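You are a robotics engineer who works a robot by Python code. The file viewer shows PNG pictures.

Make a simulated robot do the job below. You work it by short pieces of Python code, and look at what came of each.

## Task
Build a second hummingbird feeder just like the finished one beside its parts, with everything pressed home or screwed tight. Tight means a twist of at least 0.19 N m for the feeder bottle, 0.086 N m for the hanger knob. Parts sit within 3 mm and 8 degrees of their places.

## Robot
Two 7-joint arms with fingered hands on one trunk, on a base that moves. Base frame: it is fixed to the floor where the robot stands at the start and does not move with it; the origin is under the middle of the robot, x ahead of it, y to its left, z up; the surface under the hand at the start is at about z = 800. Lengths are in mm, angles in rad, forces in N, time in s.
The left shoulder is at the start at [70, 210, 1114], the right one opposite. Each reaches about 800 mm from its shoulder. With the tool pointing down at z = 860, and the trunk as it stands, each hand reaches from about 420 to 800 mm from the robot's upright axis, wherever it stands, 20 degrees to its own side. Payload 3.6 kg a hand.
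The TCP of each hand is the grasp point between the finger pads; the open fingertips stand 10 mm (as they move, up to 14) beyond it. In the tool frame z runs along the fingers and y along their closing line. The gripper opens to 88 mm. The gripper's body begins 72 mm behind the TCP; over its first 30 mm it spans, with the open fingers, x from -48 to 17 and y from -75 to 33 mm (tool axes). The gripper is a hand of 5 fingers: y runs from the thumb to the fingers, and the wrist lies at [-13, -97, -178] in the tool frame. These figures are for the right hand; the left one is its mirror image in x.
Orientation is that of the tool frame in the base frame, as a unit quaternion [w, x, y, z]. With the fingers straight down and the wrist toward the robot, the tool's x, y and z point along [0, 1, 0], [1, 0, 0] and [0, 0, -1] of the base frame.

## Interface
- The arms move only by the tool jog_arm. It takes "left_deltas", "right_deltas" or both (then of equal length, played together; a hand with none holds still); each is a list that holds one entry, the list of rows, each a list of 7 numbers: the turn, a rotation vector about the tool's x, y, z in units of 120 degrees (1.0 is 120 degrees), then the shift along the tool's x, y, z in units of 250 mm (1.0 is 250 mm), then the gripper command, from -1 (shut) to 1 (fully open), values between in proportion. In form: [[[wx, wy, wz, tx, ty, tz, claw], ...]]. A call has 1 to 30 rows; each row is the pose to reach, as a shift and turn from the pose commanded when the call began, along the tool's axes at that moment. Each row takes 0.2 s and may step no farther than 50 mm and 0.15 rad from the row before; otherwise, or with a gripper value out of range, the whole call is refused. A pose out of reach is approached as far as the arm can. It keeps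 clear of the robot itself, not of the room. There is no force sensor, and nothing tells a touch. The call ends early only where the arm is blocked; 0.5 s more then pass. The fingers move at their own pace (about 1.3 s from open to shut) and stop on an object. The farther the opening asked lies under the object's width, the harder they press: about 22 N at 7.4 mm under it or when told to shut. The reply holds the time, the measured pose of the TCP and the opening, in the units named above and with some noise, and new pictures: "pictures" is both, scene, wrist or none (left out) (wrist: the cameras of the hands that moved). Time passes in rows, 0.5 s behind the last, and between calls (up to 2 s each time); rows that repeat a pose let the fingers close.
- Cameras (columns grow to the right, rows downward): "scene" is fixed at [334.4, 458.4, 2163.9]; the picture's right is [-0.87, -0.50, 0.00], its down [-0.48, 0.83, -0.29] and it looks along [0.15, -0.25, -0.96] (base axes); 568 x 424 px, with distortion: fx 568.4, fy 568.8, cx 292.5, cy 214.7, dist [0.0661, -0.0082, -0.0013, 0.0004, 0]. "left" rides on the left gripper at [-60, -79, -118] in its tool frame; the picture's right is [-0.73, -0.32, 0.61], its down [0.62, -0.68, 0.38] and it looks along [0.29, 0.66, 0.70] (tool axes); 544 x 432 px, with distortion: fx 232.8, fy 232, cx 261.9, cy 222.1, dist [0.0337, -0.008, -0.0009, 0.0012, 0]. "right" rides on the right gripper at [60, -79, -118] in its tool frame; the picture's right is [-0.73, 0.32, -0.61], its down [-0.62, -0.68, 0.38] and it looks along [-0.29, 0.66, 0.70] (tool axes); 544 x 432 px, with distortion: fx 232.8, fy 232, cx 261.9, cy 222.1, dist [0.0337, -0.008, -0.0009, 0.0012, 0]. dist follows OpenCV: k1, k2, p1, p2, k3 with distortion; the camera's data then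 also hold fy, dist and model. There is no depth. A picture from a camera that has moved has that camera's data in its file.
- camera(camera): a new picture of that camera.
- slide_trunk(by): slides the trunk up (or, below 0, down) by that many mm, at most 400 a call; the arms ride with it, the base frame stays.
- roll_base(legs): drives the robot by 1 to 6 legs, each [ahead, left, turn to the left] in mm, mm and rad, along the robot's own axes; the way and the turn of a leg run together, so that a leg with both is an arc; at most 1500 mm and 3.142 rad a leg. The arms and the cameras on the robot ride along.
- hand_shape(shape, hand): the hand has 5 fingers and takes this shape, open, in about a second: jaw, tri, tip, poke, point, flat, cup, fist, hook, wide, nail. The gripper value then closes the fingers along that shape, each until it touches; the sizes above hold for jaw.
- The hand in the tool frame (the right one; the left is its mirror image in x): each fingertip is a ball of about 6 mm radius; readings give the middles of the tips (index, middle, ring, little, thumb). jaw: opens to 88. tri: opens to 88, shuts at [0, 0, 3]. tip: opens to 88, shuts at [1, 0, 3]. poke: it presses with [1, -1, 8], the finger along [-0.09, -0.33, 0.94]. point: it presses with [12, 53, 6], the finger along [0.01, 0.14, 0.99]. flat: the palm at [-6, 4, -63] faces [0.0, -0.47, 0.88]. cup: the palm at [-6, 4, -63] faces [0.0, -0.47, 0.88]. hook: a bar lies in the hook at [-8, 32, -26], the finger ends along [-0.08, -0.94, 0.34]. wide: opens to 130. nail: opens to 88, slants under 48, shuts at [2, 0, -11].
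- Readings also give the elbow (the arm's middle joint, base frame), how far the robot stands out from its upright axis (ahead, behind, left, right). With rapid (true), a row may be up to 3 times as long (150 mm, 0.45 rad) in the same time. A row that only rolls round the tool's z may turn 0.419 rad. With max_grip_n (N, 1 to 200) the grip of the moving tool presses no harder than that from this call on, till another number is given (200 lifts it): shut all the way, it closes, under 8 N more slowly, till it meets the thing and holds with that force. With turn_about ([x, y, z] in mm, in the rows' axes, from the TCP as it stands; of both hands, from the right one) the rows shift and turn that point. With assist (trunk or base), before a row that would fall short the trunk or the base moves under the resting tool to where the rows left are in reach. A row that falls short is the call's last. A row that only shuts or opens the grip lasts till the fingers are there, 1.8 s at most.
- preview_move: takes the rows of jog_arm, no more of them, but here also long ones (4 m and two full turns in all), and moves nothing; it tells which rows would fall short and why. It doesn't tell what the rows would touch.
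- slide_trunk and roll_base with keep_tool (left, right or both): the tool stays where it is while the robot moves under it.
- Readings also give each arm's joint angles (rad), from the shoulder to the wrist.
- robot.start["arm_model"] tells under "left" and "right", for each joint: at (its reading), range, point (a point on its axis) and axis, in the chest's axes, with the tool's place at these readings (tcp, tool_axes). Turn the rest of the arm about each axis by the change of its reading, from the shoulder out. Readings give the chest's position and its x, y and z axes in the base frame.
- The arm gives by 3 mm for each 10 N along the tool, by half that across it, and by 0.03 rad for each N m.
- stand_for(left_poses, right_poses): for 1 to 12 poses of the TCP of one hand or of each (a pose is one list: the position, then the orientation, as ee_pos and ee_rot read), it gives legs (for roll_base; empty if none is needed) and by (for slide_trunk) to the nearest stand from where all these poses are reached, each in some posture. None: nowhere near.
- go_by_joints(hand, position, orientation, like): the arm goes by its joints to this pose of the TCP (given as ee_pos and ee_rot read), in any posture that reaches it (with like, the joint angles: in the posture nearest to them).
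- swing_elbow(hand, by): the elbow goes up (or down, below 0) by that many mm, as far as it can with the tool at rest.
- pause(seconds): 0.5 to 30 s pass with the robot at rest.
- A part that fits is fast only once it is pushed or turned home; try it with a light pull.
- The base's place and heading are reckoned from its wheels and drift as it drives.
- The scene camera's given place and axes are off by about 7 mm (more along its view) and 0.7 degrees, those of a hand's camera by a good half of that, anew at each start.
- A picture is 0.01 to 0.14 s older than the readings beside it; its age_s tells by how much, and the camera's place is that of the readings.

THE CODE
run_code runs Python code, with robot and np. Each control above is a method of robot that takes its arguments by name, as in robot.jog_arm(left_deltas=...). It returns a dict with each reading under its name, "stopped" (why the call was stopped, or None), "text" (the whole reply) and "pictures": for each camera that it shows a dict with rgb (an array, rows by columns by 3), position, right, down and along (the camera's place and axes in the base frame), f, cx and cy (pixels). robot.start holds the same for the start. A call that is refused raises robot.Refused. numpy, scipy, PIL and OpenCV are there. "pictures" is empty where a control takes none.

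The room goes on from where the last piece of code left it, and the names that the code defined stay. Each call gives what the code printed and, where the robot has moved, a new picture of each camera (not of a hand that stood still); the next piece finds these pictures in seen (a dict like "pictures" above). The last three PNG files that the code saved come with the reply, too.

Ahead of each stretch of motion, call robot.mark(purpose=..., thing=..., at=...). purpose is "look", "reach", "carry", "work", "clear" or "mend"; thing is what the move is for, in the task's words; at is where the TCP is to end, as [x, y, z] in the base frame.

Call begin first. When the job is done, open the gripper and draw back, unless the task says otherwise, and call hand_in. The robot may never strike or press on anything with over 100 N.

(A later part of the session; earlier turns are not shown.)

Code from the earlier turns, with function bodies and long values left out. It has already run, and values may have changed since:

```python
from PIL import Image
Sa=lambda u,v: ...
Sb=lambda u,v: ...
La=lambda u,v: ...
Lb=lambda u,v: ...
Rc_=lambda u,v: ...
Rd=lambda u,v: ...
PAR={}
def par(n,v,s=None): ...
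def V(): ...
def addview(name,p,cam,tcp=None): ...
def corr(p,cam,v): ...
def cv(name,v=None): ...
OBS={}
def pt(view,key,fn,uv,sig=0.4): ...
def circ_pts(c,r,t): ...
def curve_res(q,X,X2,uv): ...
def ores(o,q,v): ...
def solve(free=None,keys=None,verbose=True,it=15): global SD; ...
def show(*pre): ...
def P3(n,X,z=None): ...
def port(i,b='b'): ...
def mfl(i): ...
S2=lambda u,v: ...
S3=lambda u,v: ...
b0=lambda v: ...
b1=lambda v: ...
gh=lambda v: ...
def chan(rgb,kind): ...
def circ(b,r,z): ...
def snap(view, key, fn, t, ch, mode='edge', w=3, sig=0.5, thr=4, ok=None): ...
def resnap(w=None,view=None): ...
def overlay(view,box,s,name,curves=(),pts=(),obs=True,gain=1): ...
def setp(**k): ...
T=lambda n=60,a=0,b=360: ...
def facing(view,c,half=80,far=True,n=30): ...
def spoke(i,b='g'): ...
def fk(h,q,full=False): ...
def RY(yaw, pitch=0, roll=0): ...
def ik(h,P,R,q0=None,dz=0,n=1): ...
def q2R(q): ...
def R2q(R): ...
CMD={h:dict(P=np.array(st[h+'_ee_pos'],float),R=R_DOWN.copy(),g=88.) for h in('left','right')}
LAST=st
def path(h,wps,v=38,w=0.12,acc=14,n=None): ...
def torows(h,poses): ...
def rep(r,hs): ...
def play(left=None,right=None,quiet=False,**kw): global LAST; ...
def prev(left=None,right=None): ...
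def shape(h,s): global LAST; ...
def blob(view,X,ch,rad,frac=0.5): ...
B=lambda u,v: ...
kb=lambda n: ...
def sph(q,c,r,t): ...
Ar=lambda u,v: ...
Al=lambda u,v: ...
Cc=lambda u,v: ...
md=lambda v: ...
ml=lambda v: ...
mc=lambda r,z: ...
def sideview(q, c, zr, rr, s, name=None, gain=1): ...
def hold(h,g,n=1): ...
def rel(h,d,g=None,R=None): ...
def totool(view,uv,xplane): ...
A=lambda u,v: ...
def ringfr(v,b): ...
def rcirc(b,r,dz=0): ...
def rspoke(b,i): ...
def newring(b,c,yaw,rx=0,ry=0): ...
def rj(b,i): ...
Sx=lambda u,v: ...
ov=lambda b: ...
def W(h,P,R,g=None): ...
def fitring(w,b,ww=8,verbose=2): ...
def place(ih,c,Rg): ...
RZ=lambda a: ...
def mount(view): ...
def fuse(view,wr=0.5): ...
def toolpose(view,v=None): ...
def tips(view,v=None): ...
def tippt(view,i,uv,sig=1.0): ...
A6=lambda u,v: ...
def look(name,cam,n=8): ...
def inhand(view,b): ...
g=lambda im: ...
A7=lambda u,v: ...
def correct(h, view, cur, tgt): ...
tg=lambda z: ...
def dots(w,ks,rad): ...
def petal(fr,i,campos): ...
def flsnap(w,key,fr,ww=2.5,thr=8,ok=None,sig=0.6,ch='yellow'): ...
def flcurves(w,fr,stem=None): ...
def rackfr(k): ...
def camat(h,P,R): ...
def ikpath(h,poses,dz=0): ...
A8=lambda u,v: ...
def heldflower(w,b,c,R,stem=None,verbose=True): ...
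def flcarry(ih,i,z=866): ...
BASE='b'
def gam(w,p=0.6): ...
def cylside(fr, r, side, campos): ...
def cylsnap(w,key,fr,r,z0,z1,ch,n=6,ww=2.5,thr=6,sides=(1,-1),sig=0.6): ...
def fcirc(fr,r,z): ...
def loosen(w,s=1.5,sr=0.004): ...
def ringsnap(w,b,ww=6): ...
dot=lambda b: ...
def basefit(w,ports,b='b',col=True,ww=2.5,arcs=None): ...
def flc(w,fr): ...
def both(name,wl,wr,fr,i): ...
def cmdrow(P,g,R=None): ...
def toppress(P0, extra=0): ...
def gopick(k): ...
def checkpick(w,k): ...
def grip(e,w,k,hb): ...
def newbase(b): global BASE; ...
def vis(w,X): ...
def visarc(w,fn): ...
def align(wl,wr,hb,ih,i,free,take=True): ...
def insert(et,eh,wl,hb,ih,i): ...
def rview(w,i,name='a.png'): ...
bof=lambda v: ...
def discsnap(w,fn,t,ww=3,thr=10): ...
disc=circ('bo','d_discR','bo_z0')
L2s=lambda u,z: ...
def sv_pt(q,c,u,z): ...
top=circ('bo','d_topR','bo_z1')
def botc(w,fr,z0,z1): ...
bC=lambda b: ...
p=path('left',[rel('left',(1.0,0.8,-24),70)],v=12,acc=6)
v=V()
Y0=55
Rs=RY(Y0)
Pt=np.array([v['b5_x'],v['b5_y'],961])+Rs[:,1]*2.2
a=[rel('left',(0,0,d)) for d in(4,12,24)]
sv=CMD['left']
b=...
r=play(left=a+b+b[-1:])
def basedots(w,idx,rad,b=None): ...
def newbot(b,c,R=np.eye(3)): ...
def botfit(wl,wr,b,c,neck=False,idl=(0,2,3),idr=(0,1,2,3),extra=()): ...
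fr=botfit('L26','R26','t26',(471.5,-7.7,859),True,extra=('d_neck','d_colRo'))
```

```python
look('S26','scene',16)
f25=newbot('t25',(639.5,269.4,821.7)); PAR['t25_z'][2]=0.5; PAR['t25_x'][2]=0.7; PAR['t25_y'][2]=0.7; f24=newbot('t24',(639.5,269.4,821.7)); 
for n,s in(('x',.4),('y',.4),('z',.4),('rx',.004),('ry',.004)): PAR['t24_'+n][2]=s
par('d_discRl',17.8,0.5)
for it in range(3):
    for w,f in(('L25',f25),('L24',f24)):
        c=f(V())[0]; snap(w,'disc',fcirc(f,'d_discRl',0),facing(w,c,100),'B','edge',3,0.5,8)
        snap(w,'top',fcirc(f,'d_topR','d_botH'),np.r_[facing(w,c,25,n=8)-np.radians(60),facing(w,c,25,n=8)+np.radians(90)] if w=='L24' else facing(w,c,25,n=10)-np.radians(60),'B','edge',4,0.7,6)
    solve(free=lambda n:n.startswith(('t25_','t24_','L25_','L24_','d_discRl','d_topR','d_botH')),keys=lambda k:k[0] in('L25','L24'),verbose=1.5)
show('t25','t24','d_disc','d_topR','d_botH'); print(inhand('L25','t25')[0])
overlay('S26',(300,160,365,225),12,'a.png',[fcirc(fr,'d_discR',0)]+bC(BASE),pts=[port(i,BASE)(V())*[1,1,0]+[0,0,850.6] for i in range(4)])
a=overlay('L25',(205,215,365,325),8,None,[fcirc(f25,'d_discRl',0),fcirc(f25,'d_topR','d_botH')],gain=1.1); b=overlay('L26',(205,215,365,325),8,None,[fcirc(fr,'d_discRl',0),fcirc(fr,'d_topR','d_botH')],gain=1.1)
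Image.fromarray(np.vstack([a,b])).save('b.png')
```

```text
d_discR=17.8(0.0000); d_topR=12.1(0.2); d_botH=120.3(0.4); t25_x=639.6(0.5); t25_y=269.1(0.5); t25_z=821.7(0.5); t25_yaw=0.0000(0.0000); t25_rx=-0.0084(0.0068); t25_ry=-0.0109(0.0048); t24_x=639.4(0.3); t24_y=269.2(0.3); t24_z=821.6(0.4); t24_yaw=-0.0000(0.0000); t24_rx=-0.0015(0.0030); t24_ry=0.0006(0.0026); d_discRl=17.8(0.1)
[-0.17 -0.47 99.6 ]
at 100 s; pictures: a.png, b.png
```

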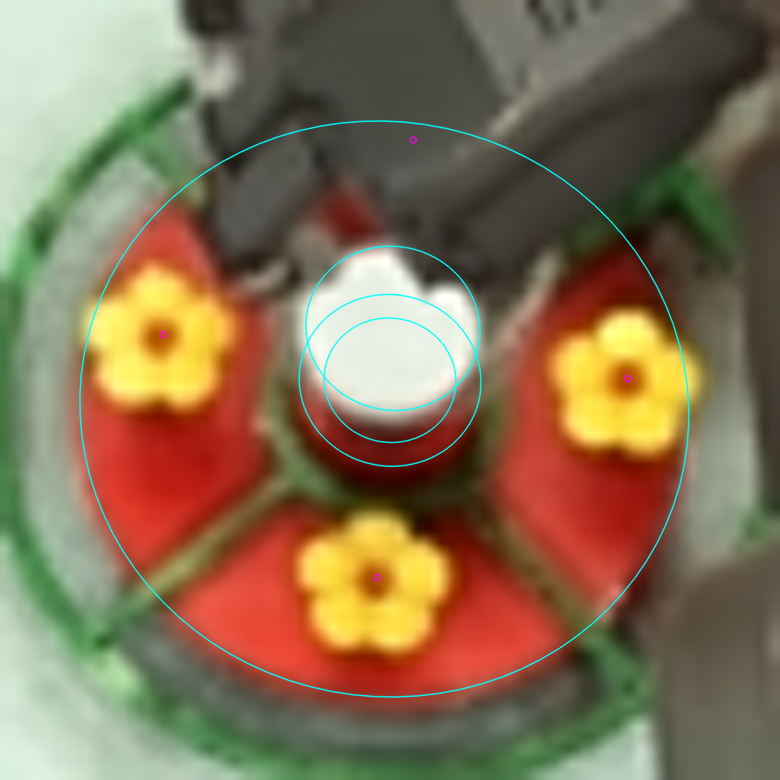

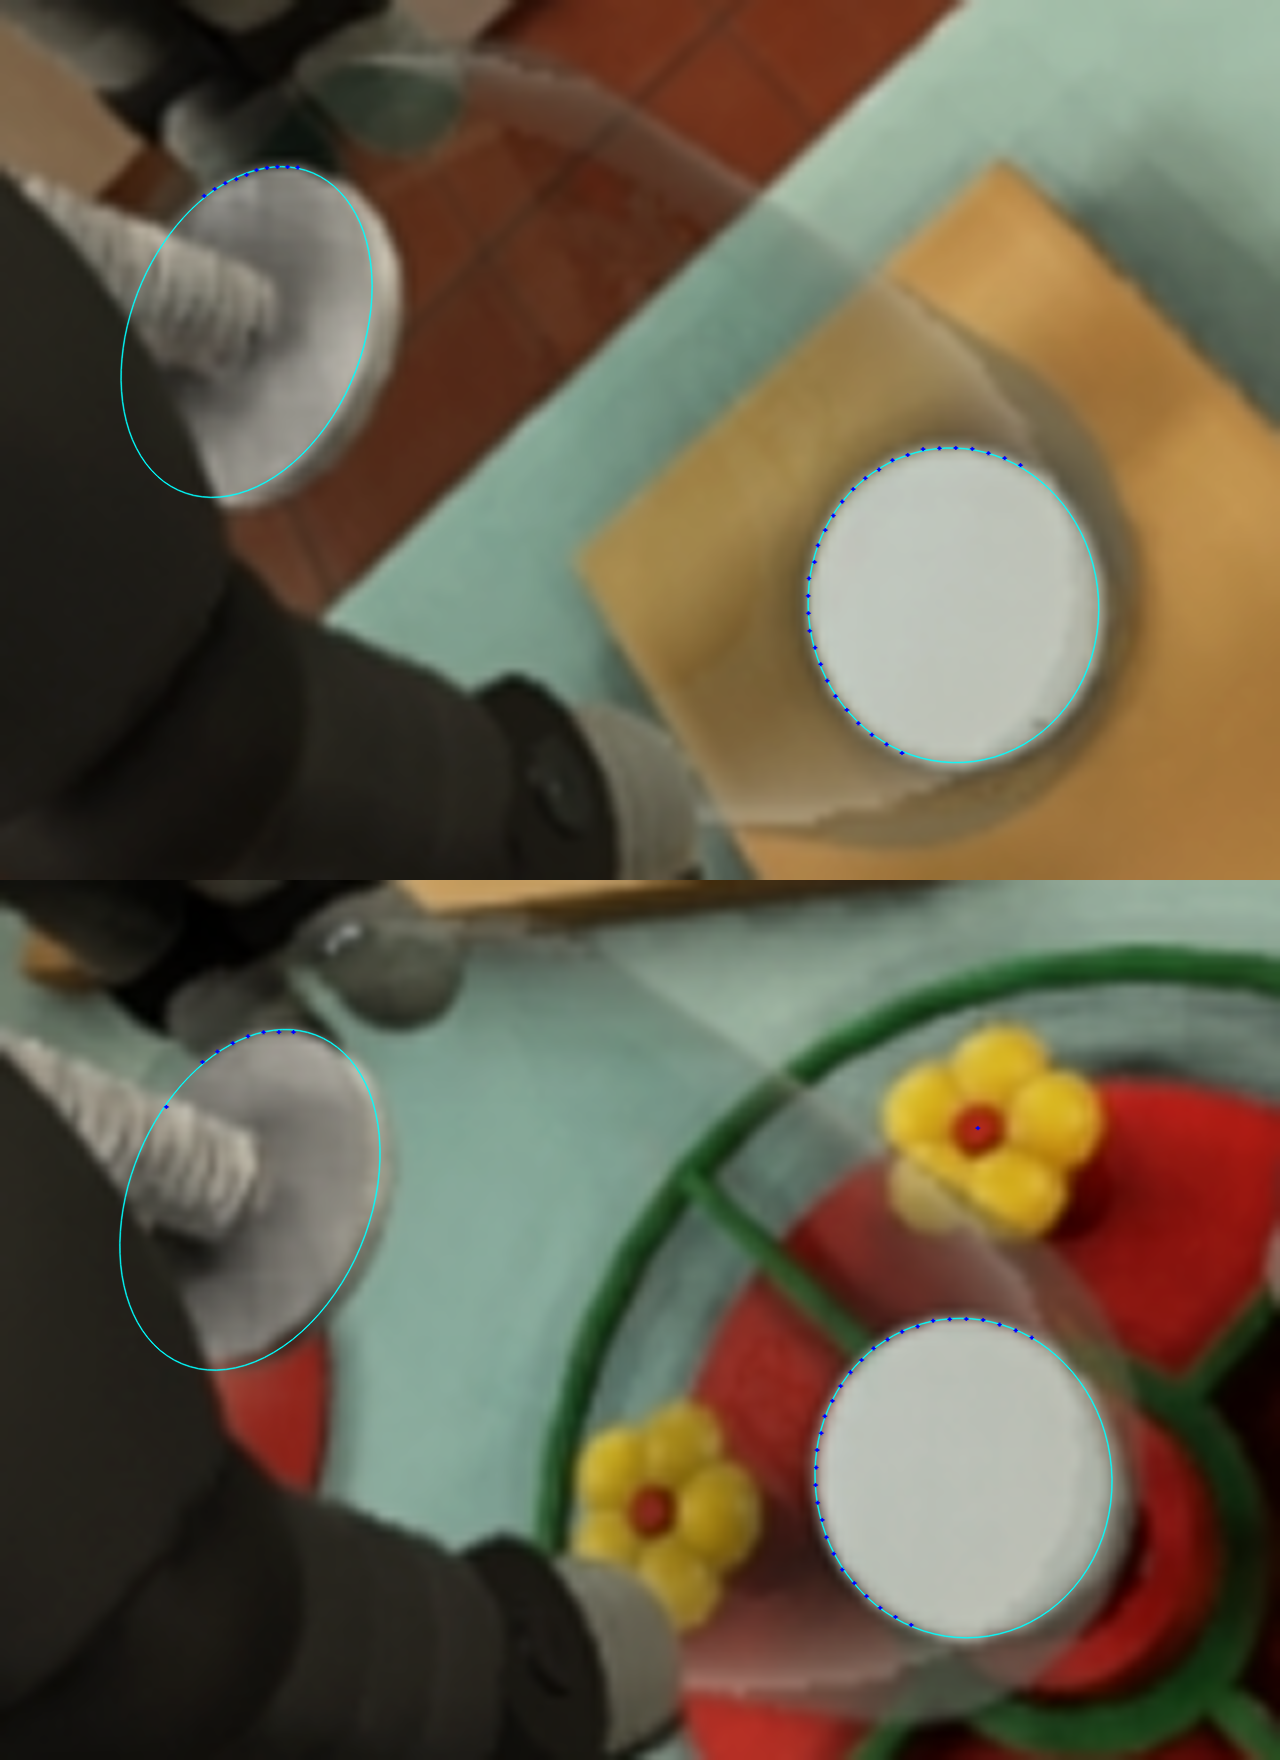

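```python
par('d_discRr',17.9,0.5)
for k in[('R26','bots1'),('R26','bots-1')]: OBS.pop(k)
zc=toolpose('L26')[0][2]-99.0; PAR['t26_z'][1]=zc; PAR['t26_z'][2]=0.5
par('d_botRr',27.5,1)
for it in range(3):
    c=fr(V())[0]
    snap('R26','disc',fcirc(fr,'d_discRr',0),facing('R26',c,115,n=40),'B','edge',2.5,0.5,8); snap('L26','disc',fcirc(fr,'d_discRl',0),facing('L26',c,115,n=40),'B','edge',2.5,0.5,8)
    snap('L26','top',fcirc(fr,'d_topR','d_botH'),np.r_[facing('L26',c,25,n=10)-np.radians(60)],'B','edge',3,0.7,6)
    snap('R26','neck',fcirc(fr,'d_neckR','d_neckz'),facing('R26',c,85,False,18),'B','edge',3.5,0.5,5)
    cylsnap('R26','bot',fr,'d_botRr',18,42,'nY',10,3.5,thr=1.5,sig=0.8)
    solve(free=lambda n:n.startswith(('L26_','R26_','t26_','b6_','d_neck','d_discRr','d_botRr')),keys=lambda k:k[0] in('L26','R26'),verbose=1.5 if it==2 else False)
show('t26','b6','d_neck','d_disc','d_botR','L26_nt','R26_nt'); v=V(); c,R=fr(v); bc=np.array([v[BASE+'_x'],v[BASE+'_y'],v['d_colz']])
print('disc-collar',c-bc,'neck end',c+R[:,2]*v['d_neckz']-bc,'top',c+R[:,2]*v['d_botH']-bc,inhand('L26','t26')[0])
overlay('R26',(140,190,260,300),9,'a.png',[fcirc(fr,'d_discRr',0),fcirc(fr,'d_neckR','d_neckz')]+bC(BASE)[1:],gain=1.0)
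overlay('S26',(300,160,365,225),12,'b.png',[fcirc(fr,'d_discR',0)],pts=[port(i,BASE)(V())*[1,1,0]+[0,0,850.6] for i in range(4)])
```

```text
d_discR=17.8(0.0000); d_botR=26.7(0.0000); L26_ntx=0.2(0.6); L26_nty=-0.0(0.6); L26_ntz=-0.5(0.6); R26_ntx=-0.0(0.6); R26_nty=0.5(0.6); R26_ntz=0.5(0.4); d_neckR=13.2(0.2); d_neckz=-16.3(0.4); b6_x=471.0(0.6); b6_y=-8.1(0.6); b6_yaw=0.4305(0.0038); t26_x=473.5(0.6); t26_y=-8.0(0.7); t26_z=862.0(0.3); t26_yaw=0.0000(0.0000); t26_rx=0.0071(0.0053); t26_ry=-0.0137(0.0030); d_discRl=17.8(0.0000); d_discRr=18.1(0.1); d_botRr=28.0(0.2)
disc-collar [ 2.46  0.16 25.9 ] neck end [2.69 0.28 9.59] top [  0.81  -0.69 146.14] [-2.17 -0.99 97.64]
at 100 s; pictures: a.png, b.png
```

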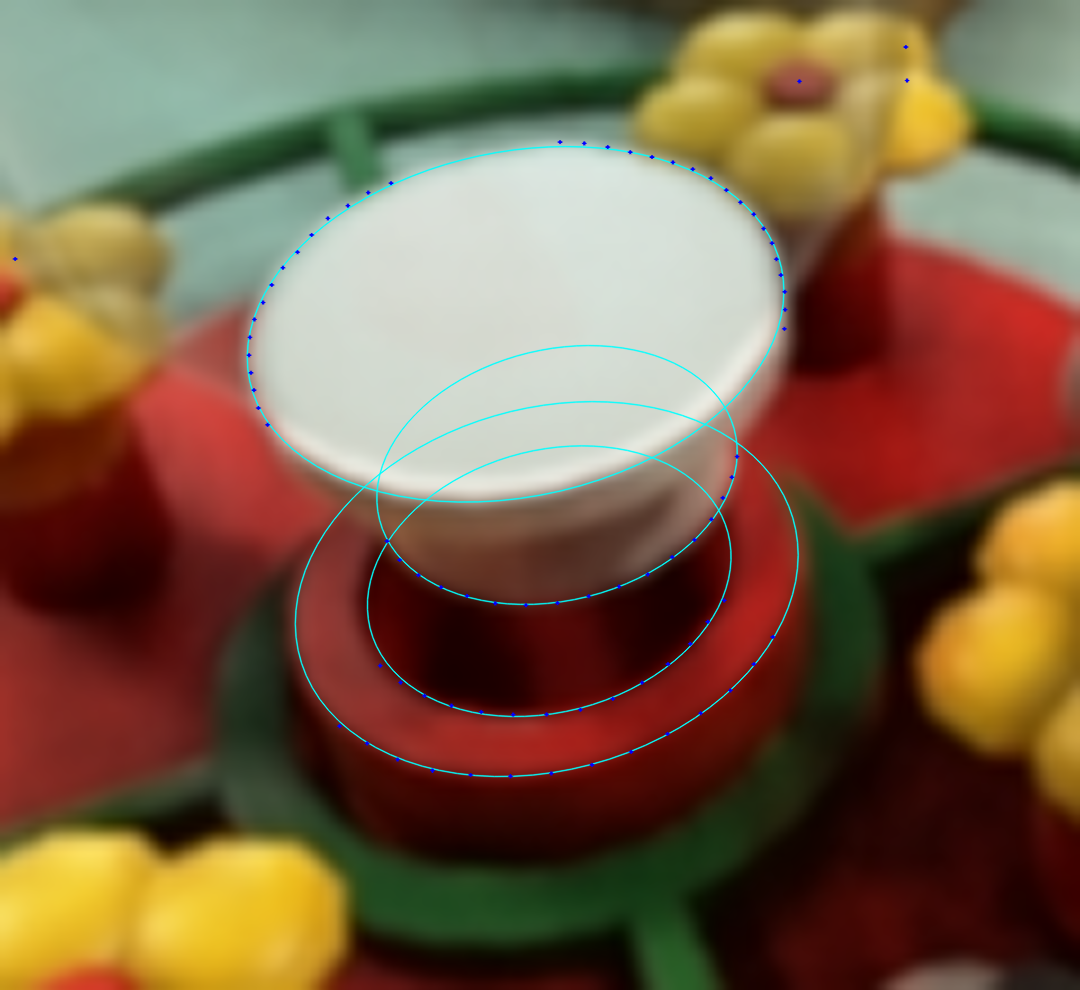

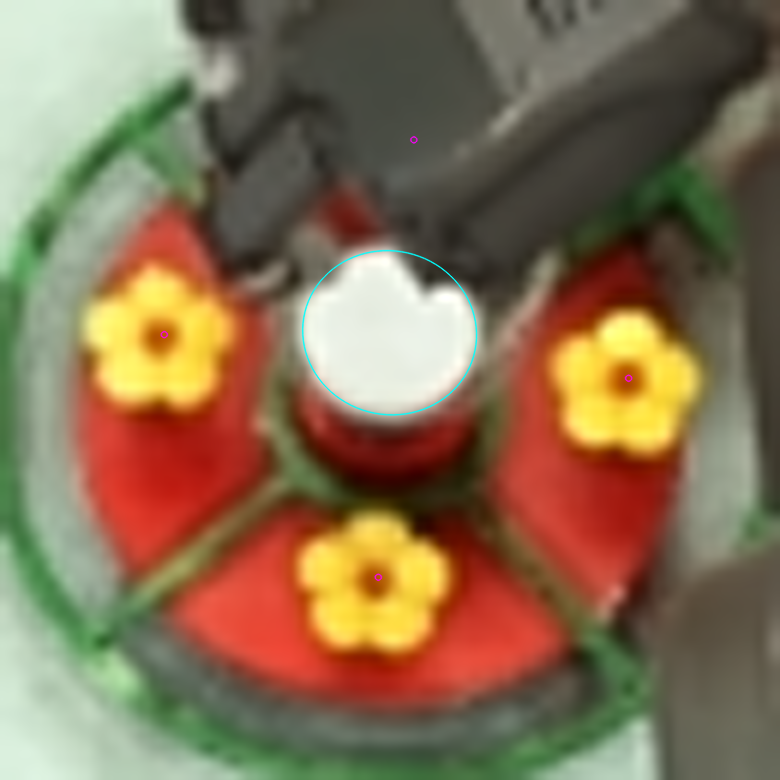

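```python
tg=correct('left','L26',(c,R),((bc[0],bc[1]-0.3,854.0),np.eye(3)))
r=play(left=path('left',[tg],n=3)); print(r['left_fingertips'])
def botfit(wl,wr,b,dz=97.8,neck=True,idl=(0,2,3),name='a.png',held=True,z0=None):
    if wl: look(wl,'left',6)
    look(wr,'right',6); ws=[w for w in(wl,wr) if w]; v=V()
    fr=newbot(b,(v[BASE+'_x'],v[BASE+'_y'],z0 if z0 else toolpose(wl)[0][2]-dz)); PAR[b+'_z'][2]=1.5
    if not held:
        for n,s in(('x',.5),('y',.5),('rx',.01),('ry',.01),('z',4)): PAR[b+'_'+n][2]=s
    for w in ws: loosen(w,1.0,0.003)
    for it in range(4):
        ww=4.5 if it==0 else 2.5; c=fr(V())[0]
        if wl:
            basedots(wl,[i for i in range(4) if vis(wl,port(i,BASE)(V())+[0,0,17])],4.5) if idl is None else basedots(wl,idl,4.5)
            snap(wl,'disc',fcirc(fr,'d_discRl',0),facing(wl,c,110),'B','edge',ww,0.5,8)
            snap(wl,'top',fcirc(fr,'d_topR','d_botH'),facing(wl,c,25,n=10)-np.radians(60),'B','edge',ww,0.7,6)
        basedots(wr,(0,1,2,3),{0:4,1:4.5,2:7,3:6}); snap(wr,'disc',fcirc(fr,'d_discRr',0),facing(wr,c,115,n=40),'B','edge',ww,0.5,8)
        if c[2]>846: snap(wr,'colo',circ(BASE,'d_colRo','d_colz'),facing(wr,c,60,False,14),'R','edge',2.5,0.6,5)
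        if it:
            cylsnap(wr,'bot',fr,'d_botRr',25,50,'nY',10,3.5,thr=1.5,sig=1.0)
            if neck: snap(wr,'neck',fcirc(fr,'d_neckR','d_neckz'),facing(wr,c,80,False,16),'B','edge',2.5,0.5,5)
        solve(free=lambda n:n.startswith(tuple(w+'_' for w in ws)+(b+'_',BASE+'_')),keys=lambda k:k[0] in ws,verbose=2.4 if it==3 else False)
    v=V(); c,R=fr(v); bc=np.array([v[BASE+'_x'],v[BASE+'_y'],v['d_colz']])
    print('base',bc,'yaw %.1f'%np.degrees(v[BASE+'_yaw']),'disc z %.2f'%c[2],'disc-collar',c-bc,'neck end',c+R[:,2]*v['d_neckz']-bc,'top',c+R[:,2]*v['d_botH']-bc, 'in hand',inhand(wl,b)[0] if wl else '')
    cs=[fcirc(fr,'d_discRr',0)]+([fcirc(fr,'d_neckR','d_neckz')] if neck else [])+bC(BASE)[1:]
    if name: Image.fromarray(np.hstack([overlay(wr,(140,195,260,305),6,None,cs),overlay(wr,(140,195,260,305),6,None,obs=False)])).save(name)
    return fr
fr=botfit('L27','R27','t27')
```

```text
left t=101.2 pos [470.2  -6.2 953. ] err [-2.72 -1.27  0.36] rot err(mrad) [ 3.  1. -4.] w 48.0 q [2.251, -0.098, -2.208, 1.689, 1.848, -1.41, 2.445]
[[-6.6, 27.8, 3.7], [7.1, 27.5, 3.0], [20.6, -4.6, -55.7], [30.4, -4.9, -58.6], [-0.3, -34.5, 1.9]]
base [470.95  -8.19 836.15] yaw 24.9 disc z 855.20 disc-collar [ 0.25 -0.6  19.05] neck end [ 0.31 -0.58  2.75] top [ -0.19  -0.75 139.31] in hand [-2.25 -1.12 97.39]
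at 101 s; pictures: scene, left, a.png
```

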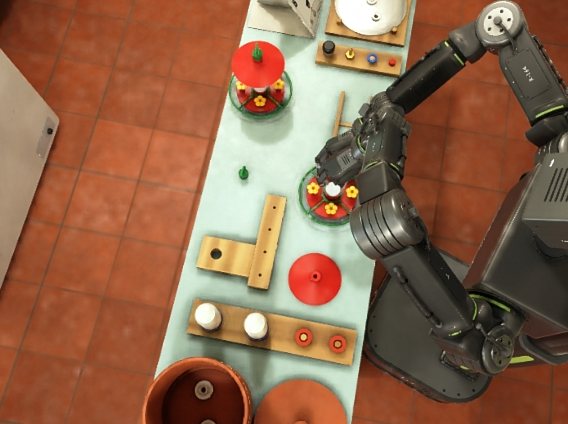

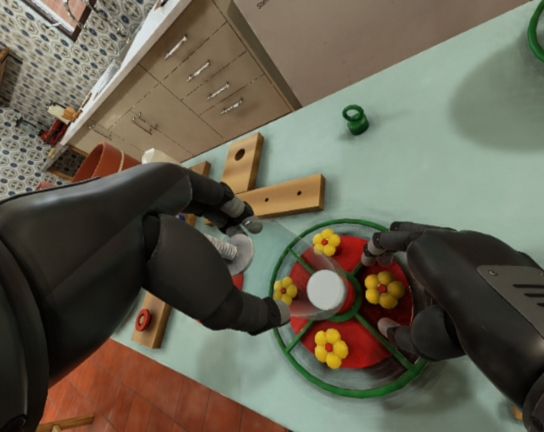

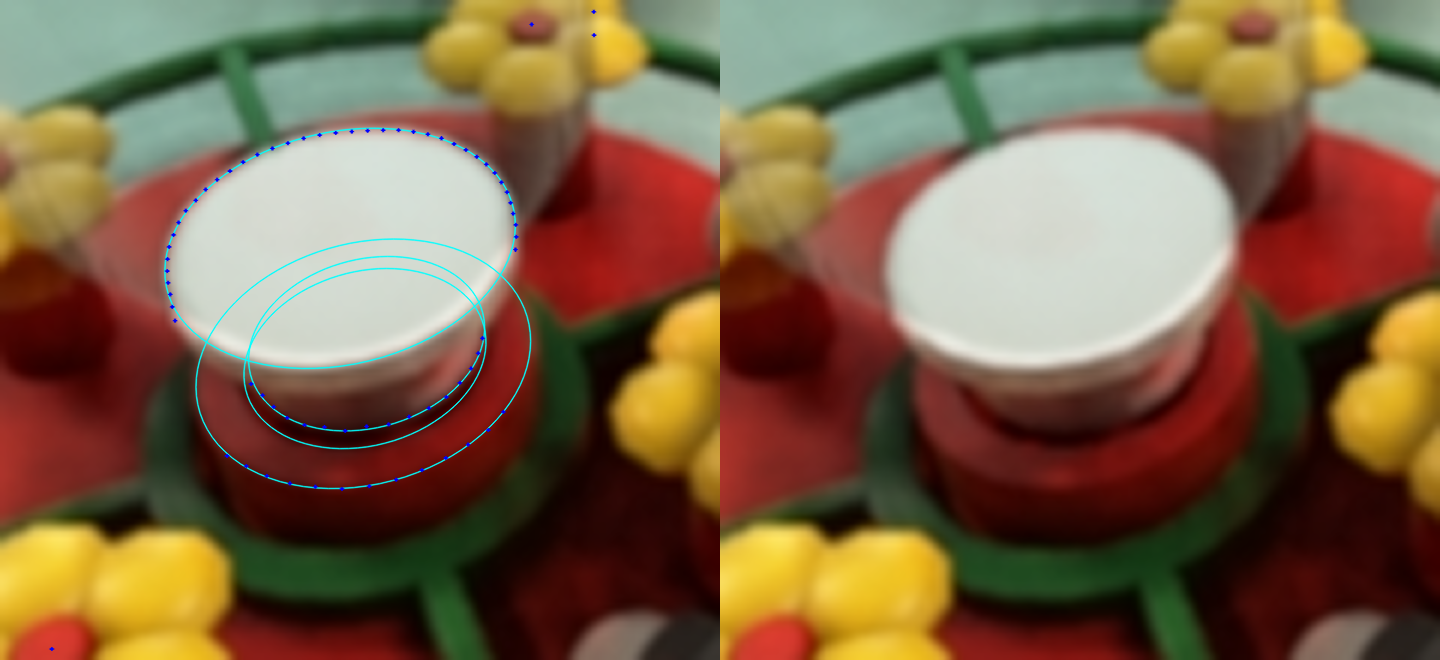

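```python
r=play(left=[rel('left',(-0.2,0.5,-d)) for d in(2,4.5,7,8.5)]); print(r['left_fingertips'])
fr=botfit('L28','R28','t28',97.4,neck=False)
```

```text
left t=102.4 pos [471.1  -5.3 945.1] err [-1.62 -0.87  0.96] rot err(mrad) [ 4. -1. -4.] w 47.9 q [2.236, -0.101, -2.218, 1.695, 1.836, -1.398, 2.461]
[[-6.6, 27.8, 3.7], [7.1, 27.5, 3.0], [20.6, -4.6, -55.7], [30.4, -4.9, -58.6], [-0.3, -34.5, 1.9]]
base [470.88  -8.11 836.15] yaw 24.9 disc z 846.88 disc-collar [ 0.11  0.07 10.73] neck end [ 0.14  0.09 -5.58] top [ -0.09  -0.07 130.99] in hand [-2.09 -1.39 97.26]
at 102 s; pictures: scene, left, a.png
```

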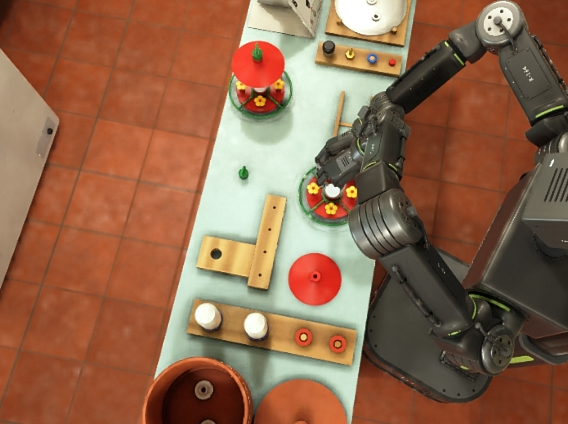

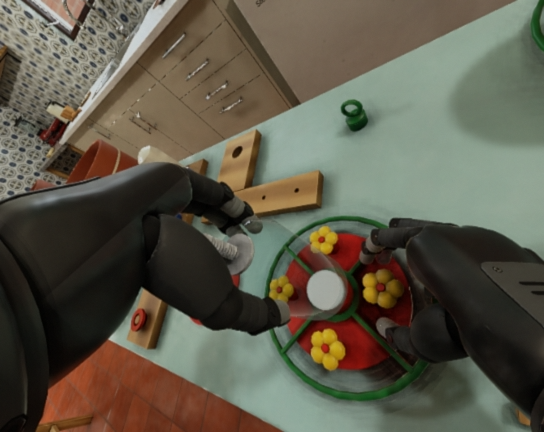

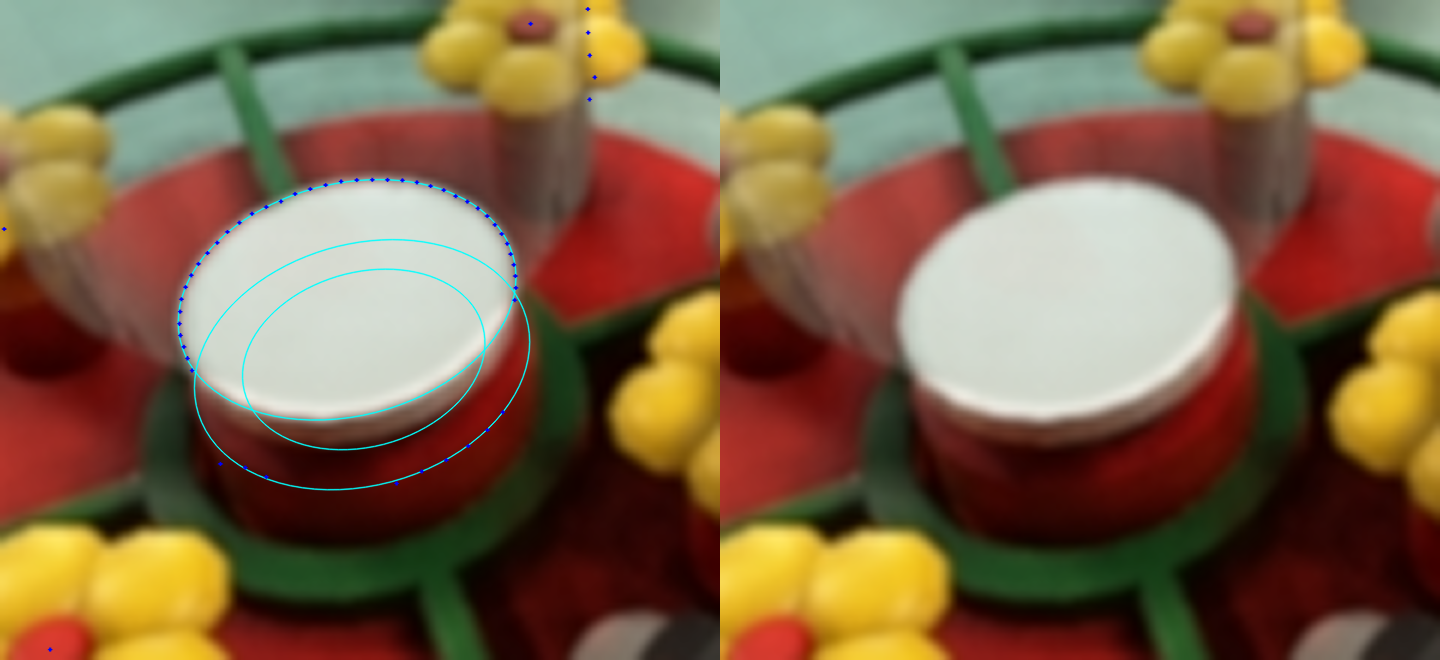

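```python
robot.mark(purpose='work',thing='feeder bottle: screw tight (the right hand holds the base)',at=[471,-8,937])
r=play(left=[rel('left',(0,0,-d)) for d in(1,2,3,4,4)],right=[rel('right',(-0.8,0,-d)) for d in(4,7.5,10,12,13.5)]); print(r['left_fingertips'],r['right_fingertips'])
newbase('b7')
fr=botfit('L29','R29','t29',97.4,neck=False)
```

```text
left t=103.9 pos [469.6  -4.8 943.1] err [-3.12 -0.37  2.96] rot err(mrad) [ 4. -3. -4.] w 47.5 q [2.217, -0.094, -2.208, 1.688, 1.817, -1.412, 2.463]
right t=103.9 pos [489.8 -50.5 830.9] err [-1.24 -1.47  6.22] rot err(mrad) [3. 2. 1.] w 43.0 q [1.642, 0.785, -2.194, 1.85, 2.032, -0.03, 0.293]
[[-6.6, 27.8, 3.7], [7.1, 27.5, 3.0], [20.6, -4.6, -55.7], [30.4, -4.9, -58.6], [-0.3, -34.5, 1.9]] [[7.1, 26.1, 3.2], [-5.4, 27.3, 2.7], [-21.2, -5.8, -46.8], [-30.6, -7.4, -51.8], [1.9, -27.7, 2.8]]
   ('R29', 'bots1') rms 1.49 10
base [470.47  -8.16 836.15] yaw 24.9 disc z 846.75 disc-collar [ 0.17 -0.02 10.6 ] neck end [ 0.18  0.03 -5.71] top [  0.09  -0.36 130.85] in hand [-1.96 -1.54 96.23]
at 104 s; pictures: scene, right, a.png
```

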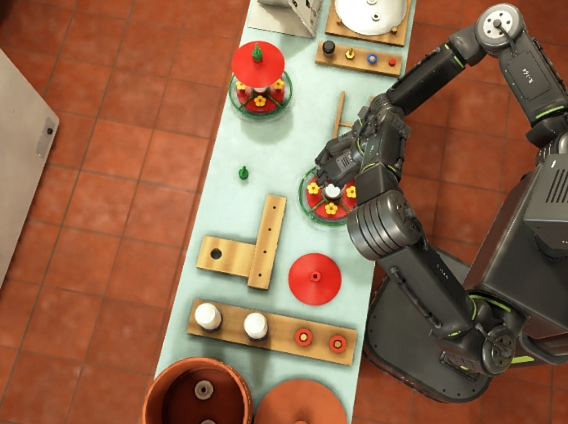

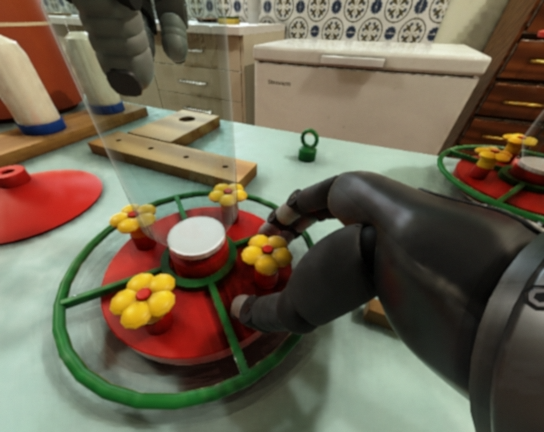

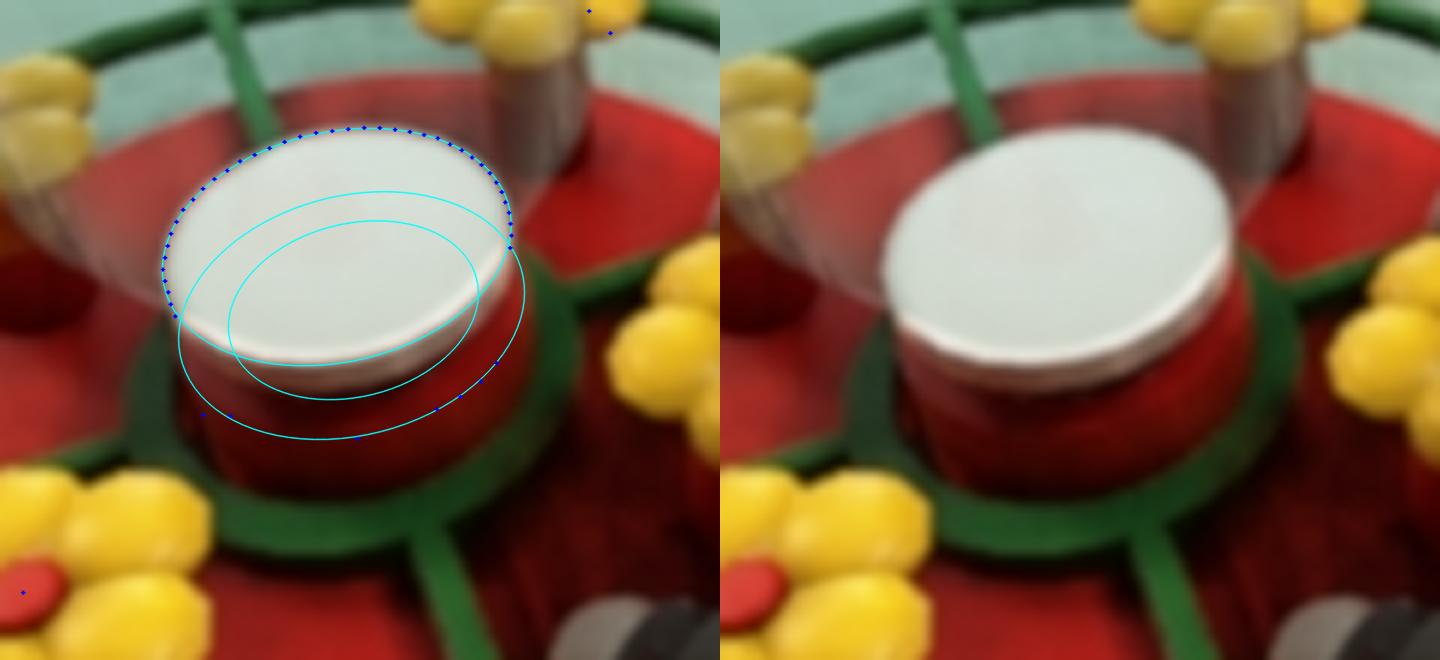

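```python
def ease(n,ramp=2.0):
    w=np.minimum(np.minimum((np.arange(n)+0.5)/ramp,(n-np.arange(n)-0.5)/ramp),1); return np.cumsum(w)/w.sum()
def twist(h,axis,deg,dz,step=0.14,g=None,start=None):
    c=start or CMD[h]; n=int(np.ceil(abs(np.radians(deg))/step+2)); a=np.array([axis[0],axis[1],0.])
    return [(a+RZ(np.radians(deg)*u)@(c['P']-a)+[0,0,dz*u],RZ(np.radians(deg)*u)@c['R'],c['g'] if g is None else g) for u in ease(n)]
v=V(); AX=np.array([v[BASE+'_x'],v[BASE+'_y']])+[0.1,0]; print(toolpose('L29')[0],CMD['left']['P'])
axc=AX-[-2.0,-0.8]
p=twist('left',axc,-170,-1.0); print(len(p)); print(ikpath('left',p)[::4]); pv=prev(left=p)
```

```text
[470.95  -5.65 942.98] [472.72  -4.43 940.14]
24
[[ 2.2  -0.09 -2.22  1.69  1.79 -1.38  2.45  0.  ]
 [ 2.25  0.02 -2.23  1.9   1.52 -1.16  2.19  0.  ]
 [ 2.26  0.18 -2.26  2.02  1.26 -0.88  1.83  0.  ]
 [ 2.26  0.29 -2.33  2.01  1.27 -0.5   1.26  0.  ]
 [ 2.07  0.45 -2.17  1.87  1.91 -0.48  0.01  0.  ]
 [ 1.79  0.48 -1.85  1.65  2.2  -0.89 -0.82  0.  ]]
every row is in reach
left fingertips at the last pose, as now bent (base frame): [[453.0, -34.0, 936.0], [466.0, -39.0, 936.0], [491.0, -17.0, 994.0], [501.0, -21.0, 998.0], [486.0, 19.0, 938.0]]
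at 104 s; pictures: scene
```

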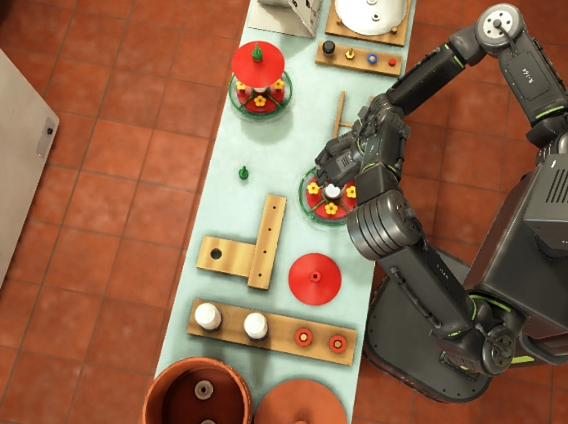

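```python
r=play(left=p); print(r['left_fingertips'])
newbase('b8'); fr=botfit(None,'R30','t30',neck=False,held=False,z0=845)
look('L30','left',4); rep(r,['right'])
```

```text
left t=109.3 pos [471.3 -10.8 942.1] err [-1.63 -0.52  2.96] rot err(mrad) [-4. -2.  2.] w 48.2 q [1.688, 0.438, -1.71, 1.536, 2.225, -1.122, -1.073]
[[-6.6, 27.8, 3.7], [7.1, 27.5, 3.0], [20.6, -4.6, -55.7], [30.4, -4.9, -58.6], [1.1, -33.5, 1.7]]
   ('R30', 'bots1') rms 1.22 8
   ('R30', 'bots-1') rms 1.39 8
base [470.2   -8.3  836.15] yaw 26.3 disc z 844.85 disc-collar [0.35 0.23 8.7 ] neck end [ 0.38  0.36 -7.61] top [  0.12  -0.76 128.95] in hand 
right t=109.3 pos [490.5 -49.1 830.4] err [-0.54 -0.07  5.72] rot err(mrad) [ 4.  5. -1.] w 43.7 q [1.639, 0.78, -2.197, 1.847, 2.033, -0.024, 0.295]
at 109 s; pictures: scene, left, a.png
```

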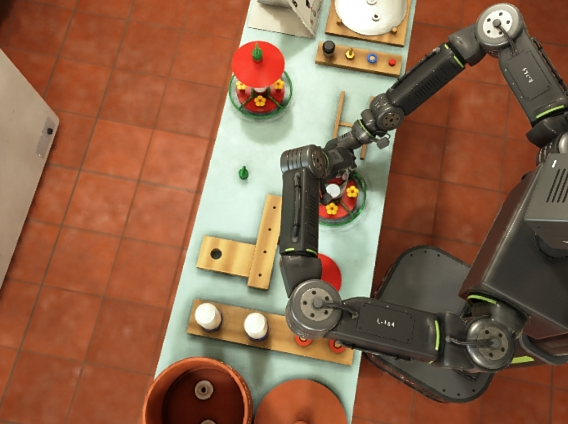

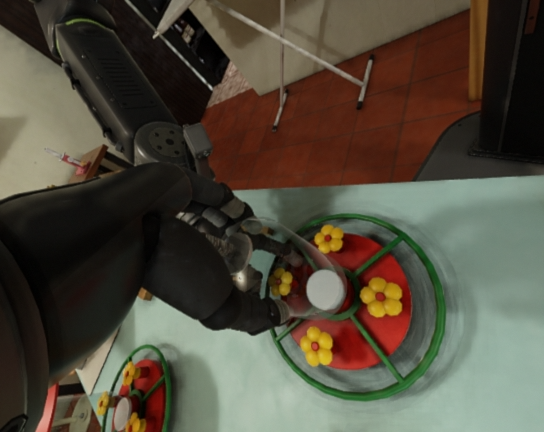

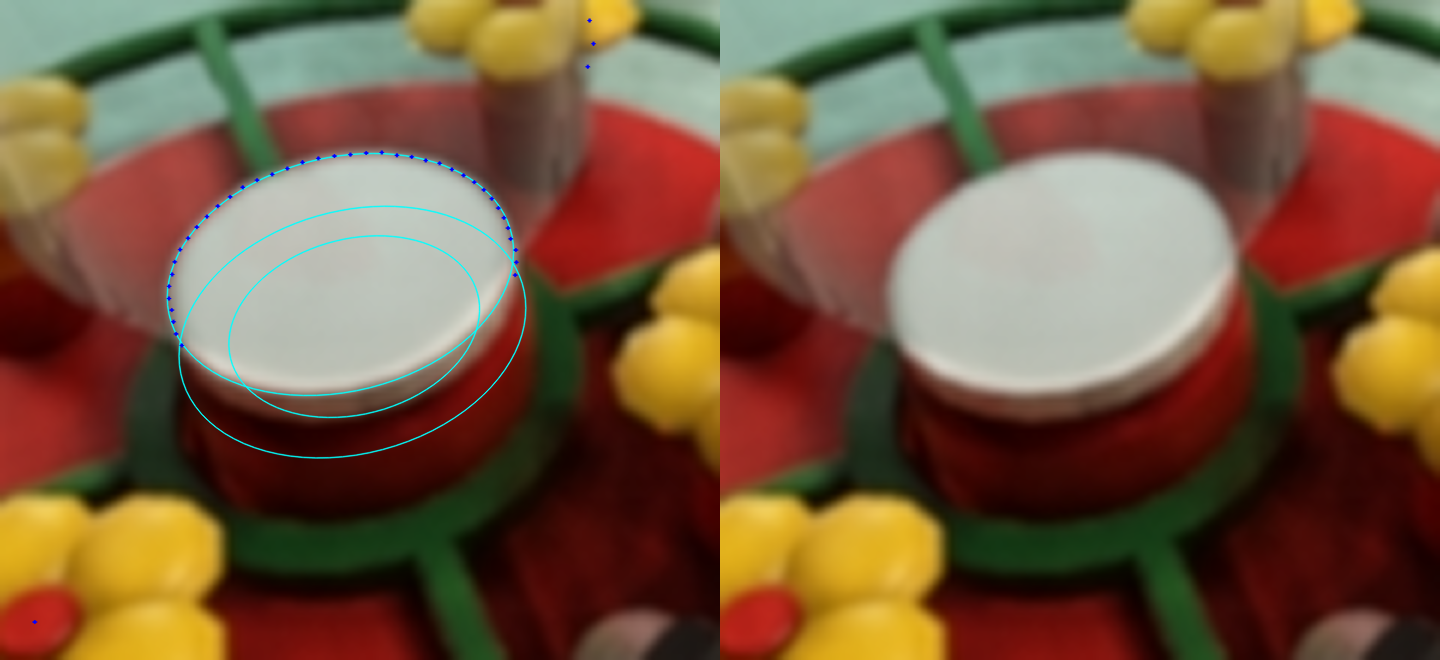

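```python
def spin(h,axis,y0,y1,z0,z1,g,step,off):
    n=int(np.ceil(abs(np.radians(y1-y0))/step+2)); out=[]
    for u in ease(n):
        R=RY(y0+(y1-y0)*u); out.append((np.array([axis[0],axis[1],z0+(z1-z0)*u])+R[:,1]*off,R,g))
    return out
def stroke(zd,y0=55,y1=-115,ycur=-115,grip=8,pitch=4,step=0.19):
    z=zd+97.3-0.8; c=CMD['left']
    a=[(c['P'],c['R'],70),(np.array([axc[0],axc[1],z])+RY(ycur)[:,1]*2.2,RY(ycur),70)]+spin('left',axc,ycur,y0,z,z,70,0.3,2.2)
    a+=[(a[-1][0],a[-1][1],0)]
    play(left=a,max_grip_n=grip,quiet=True); print(LAST['left_fingertips']); rep(LAST,['left'])
    return play(left=spin('left',axc,y0,y1,z-0.3,z-0.6-pitch*(y0-y1)/360,0,step,2.2))
v=V(); axc=np.array([v[BASE+'_x']+0.3,v[BASE+'_y']])-[-1.9,-0.7]
r=stroke(844.85); print(r['left_fingertips'])
newbase('b9'); fr=botfit(None,'R31','t31',neck=False,held=False,z0=843)
look('L31','left',4); rep(r,['right'])
```

```text
[[-8.0, 29.1, 3.8], [7.6, 27.3, 2.8], [20.6, -5.9, -48.4], [29.6, -6.9, -53.7], [0.3, -34.7, 1.9]]
left t=115.0 pos [472.1  -7.  942.2] err [-1.56 -1.21  0.85] rot err(mrad) [-2. -6. -3.] w 49.0 q [2.208, -0.099, -2.204, 1.691, 1.799, -1.419, 2.484]
left t=119.1 pos [470.   -9.6 939.5] err [-1.47 -0.01  0.64] rot err(mrad) [ 1. -6.  3.] w 47.9 q [1.684, 0.447, -1.716, 1.543, 2.234, -1.114, -1.079]
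[[-7.0, 27.9, 3.5], [7.6, 27.3, 2.8], [22.1, -3.2, -54.6], [31.2, -4.9, -59.7], [1.3, -34.6, 3.1]]
   ('R31', 'bots1') rms 1.51 8
base [470.11  -8.24 836.15] yaw 25.8 disc z 843.72 disc-collar [0.21 0.02 7.57] neck end [ 0.22  0.13 -8.74] top [  0.13  -0.81 127.82] in hand 
right t=119.1 pos [489.8 -50.4 830.8] err [-1.24 -1.37  6.12] rot err(mrad) [ 4.  5. -1.] w 43.6 q [1.63, 0.784, -2.19, 1.845, 2.03, -0.03, 0.291]
at 119 s; pictures: scene, a.png
```

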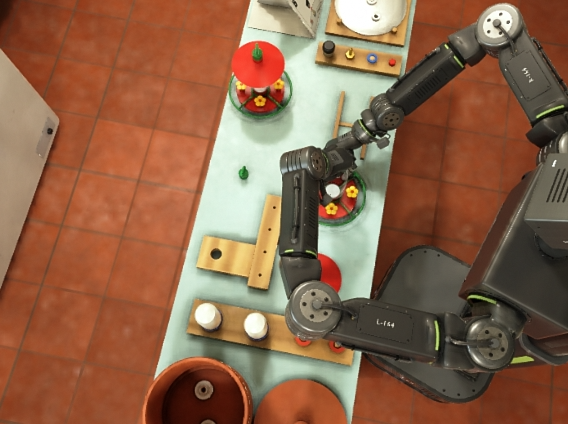

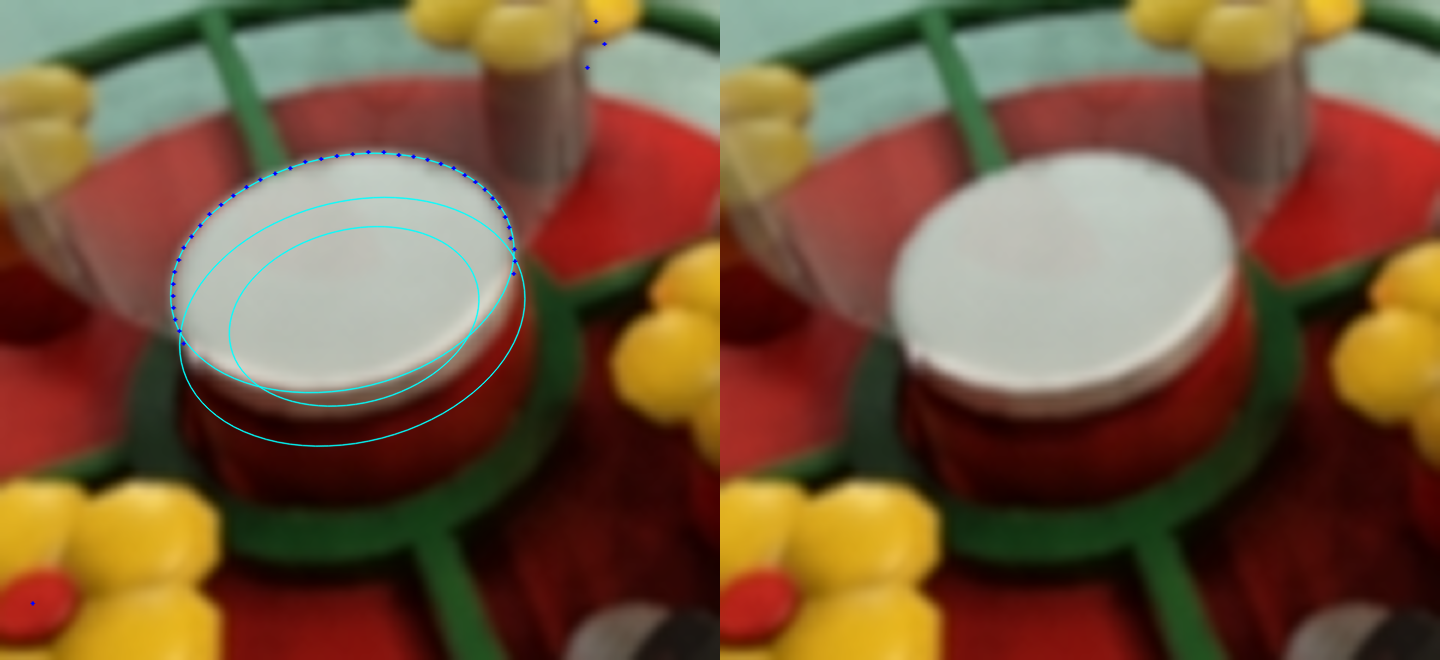

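```python
r=stroke(843.7,pitch=3.3); print(r['left_fingertips'])
newbase('b10'); fr=botfit(None,'R32','t32',neck=False,held=False,z0=842)
look('L32','left',4); rep(r,['right'])
```

```text
[[-7.0, 27.9, 3.5], [7.6, 27.3, 2.8], [21.1, -4.9, -47.5], [31.2, -7.1, -51.9], [-0.4, -34.8, 2.3]]
left t=124.6 pos [472.   -5.9 940. ] err [-1.66 -0.11 -0.2 ] rot err(mrad) [-1. -2. -5.] w 50.0 q [2.204, -0.099, -2.204, 1.689, 1.798, -1.421, 2.485]
left t=129.0 pos [469.7 -11.  939. ] err [-1.77 -1.41  0.96] rot err(mrad) [ 2. -2.  1.] w 50.4 q [1.696, 0.44, -1.717, 1.536, 2.248, -1.126, -1.079]
[[-7.0, 27.9, 3.5], [7.2, 27.8, 3.4], [21.4, -4.4, -54.5], [30.6, -5.3, -59.5], [1.2, -34.1, 3.2]]
base [469.8   -8.7  836.15] yaw 26.4 disc z 841.91 disc-collar [0.51 0.53 5.76] neck end [  0.56   0.66 -10.55] top [  0.11  -0.43 126.01] in hand 
right t=129.0 pos [490.3 -50.4 830.9] err [-0.74 -1.37  6.22] rot err(mrad) [ 6.  0. -2.] w 43.3 q [1.655, 0.784, -2.206, 1.855, 2.035, -0.021, 0.298]
at 129 s; pictures: scene, a.png
```

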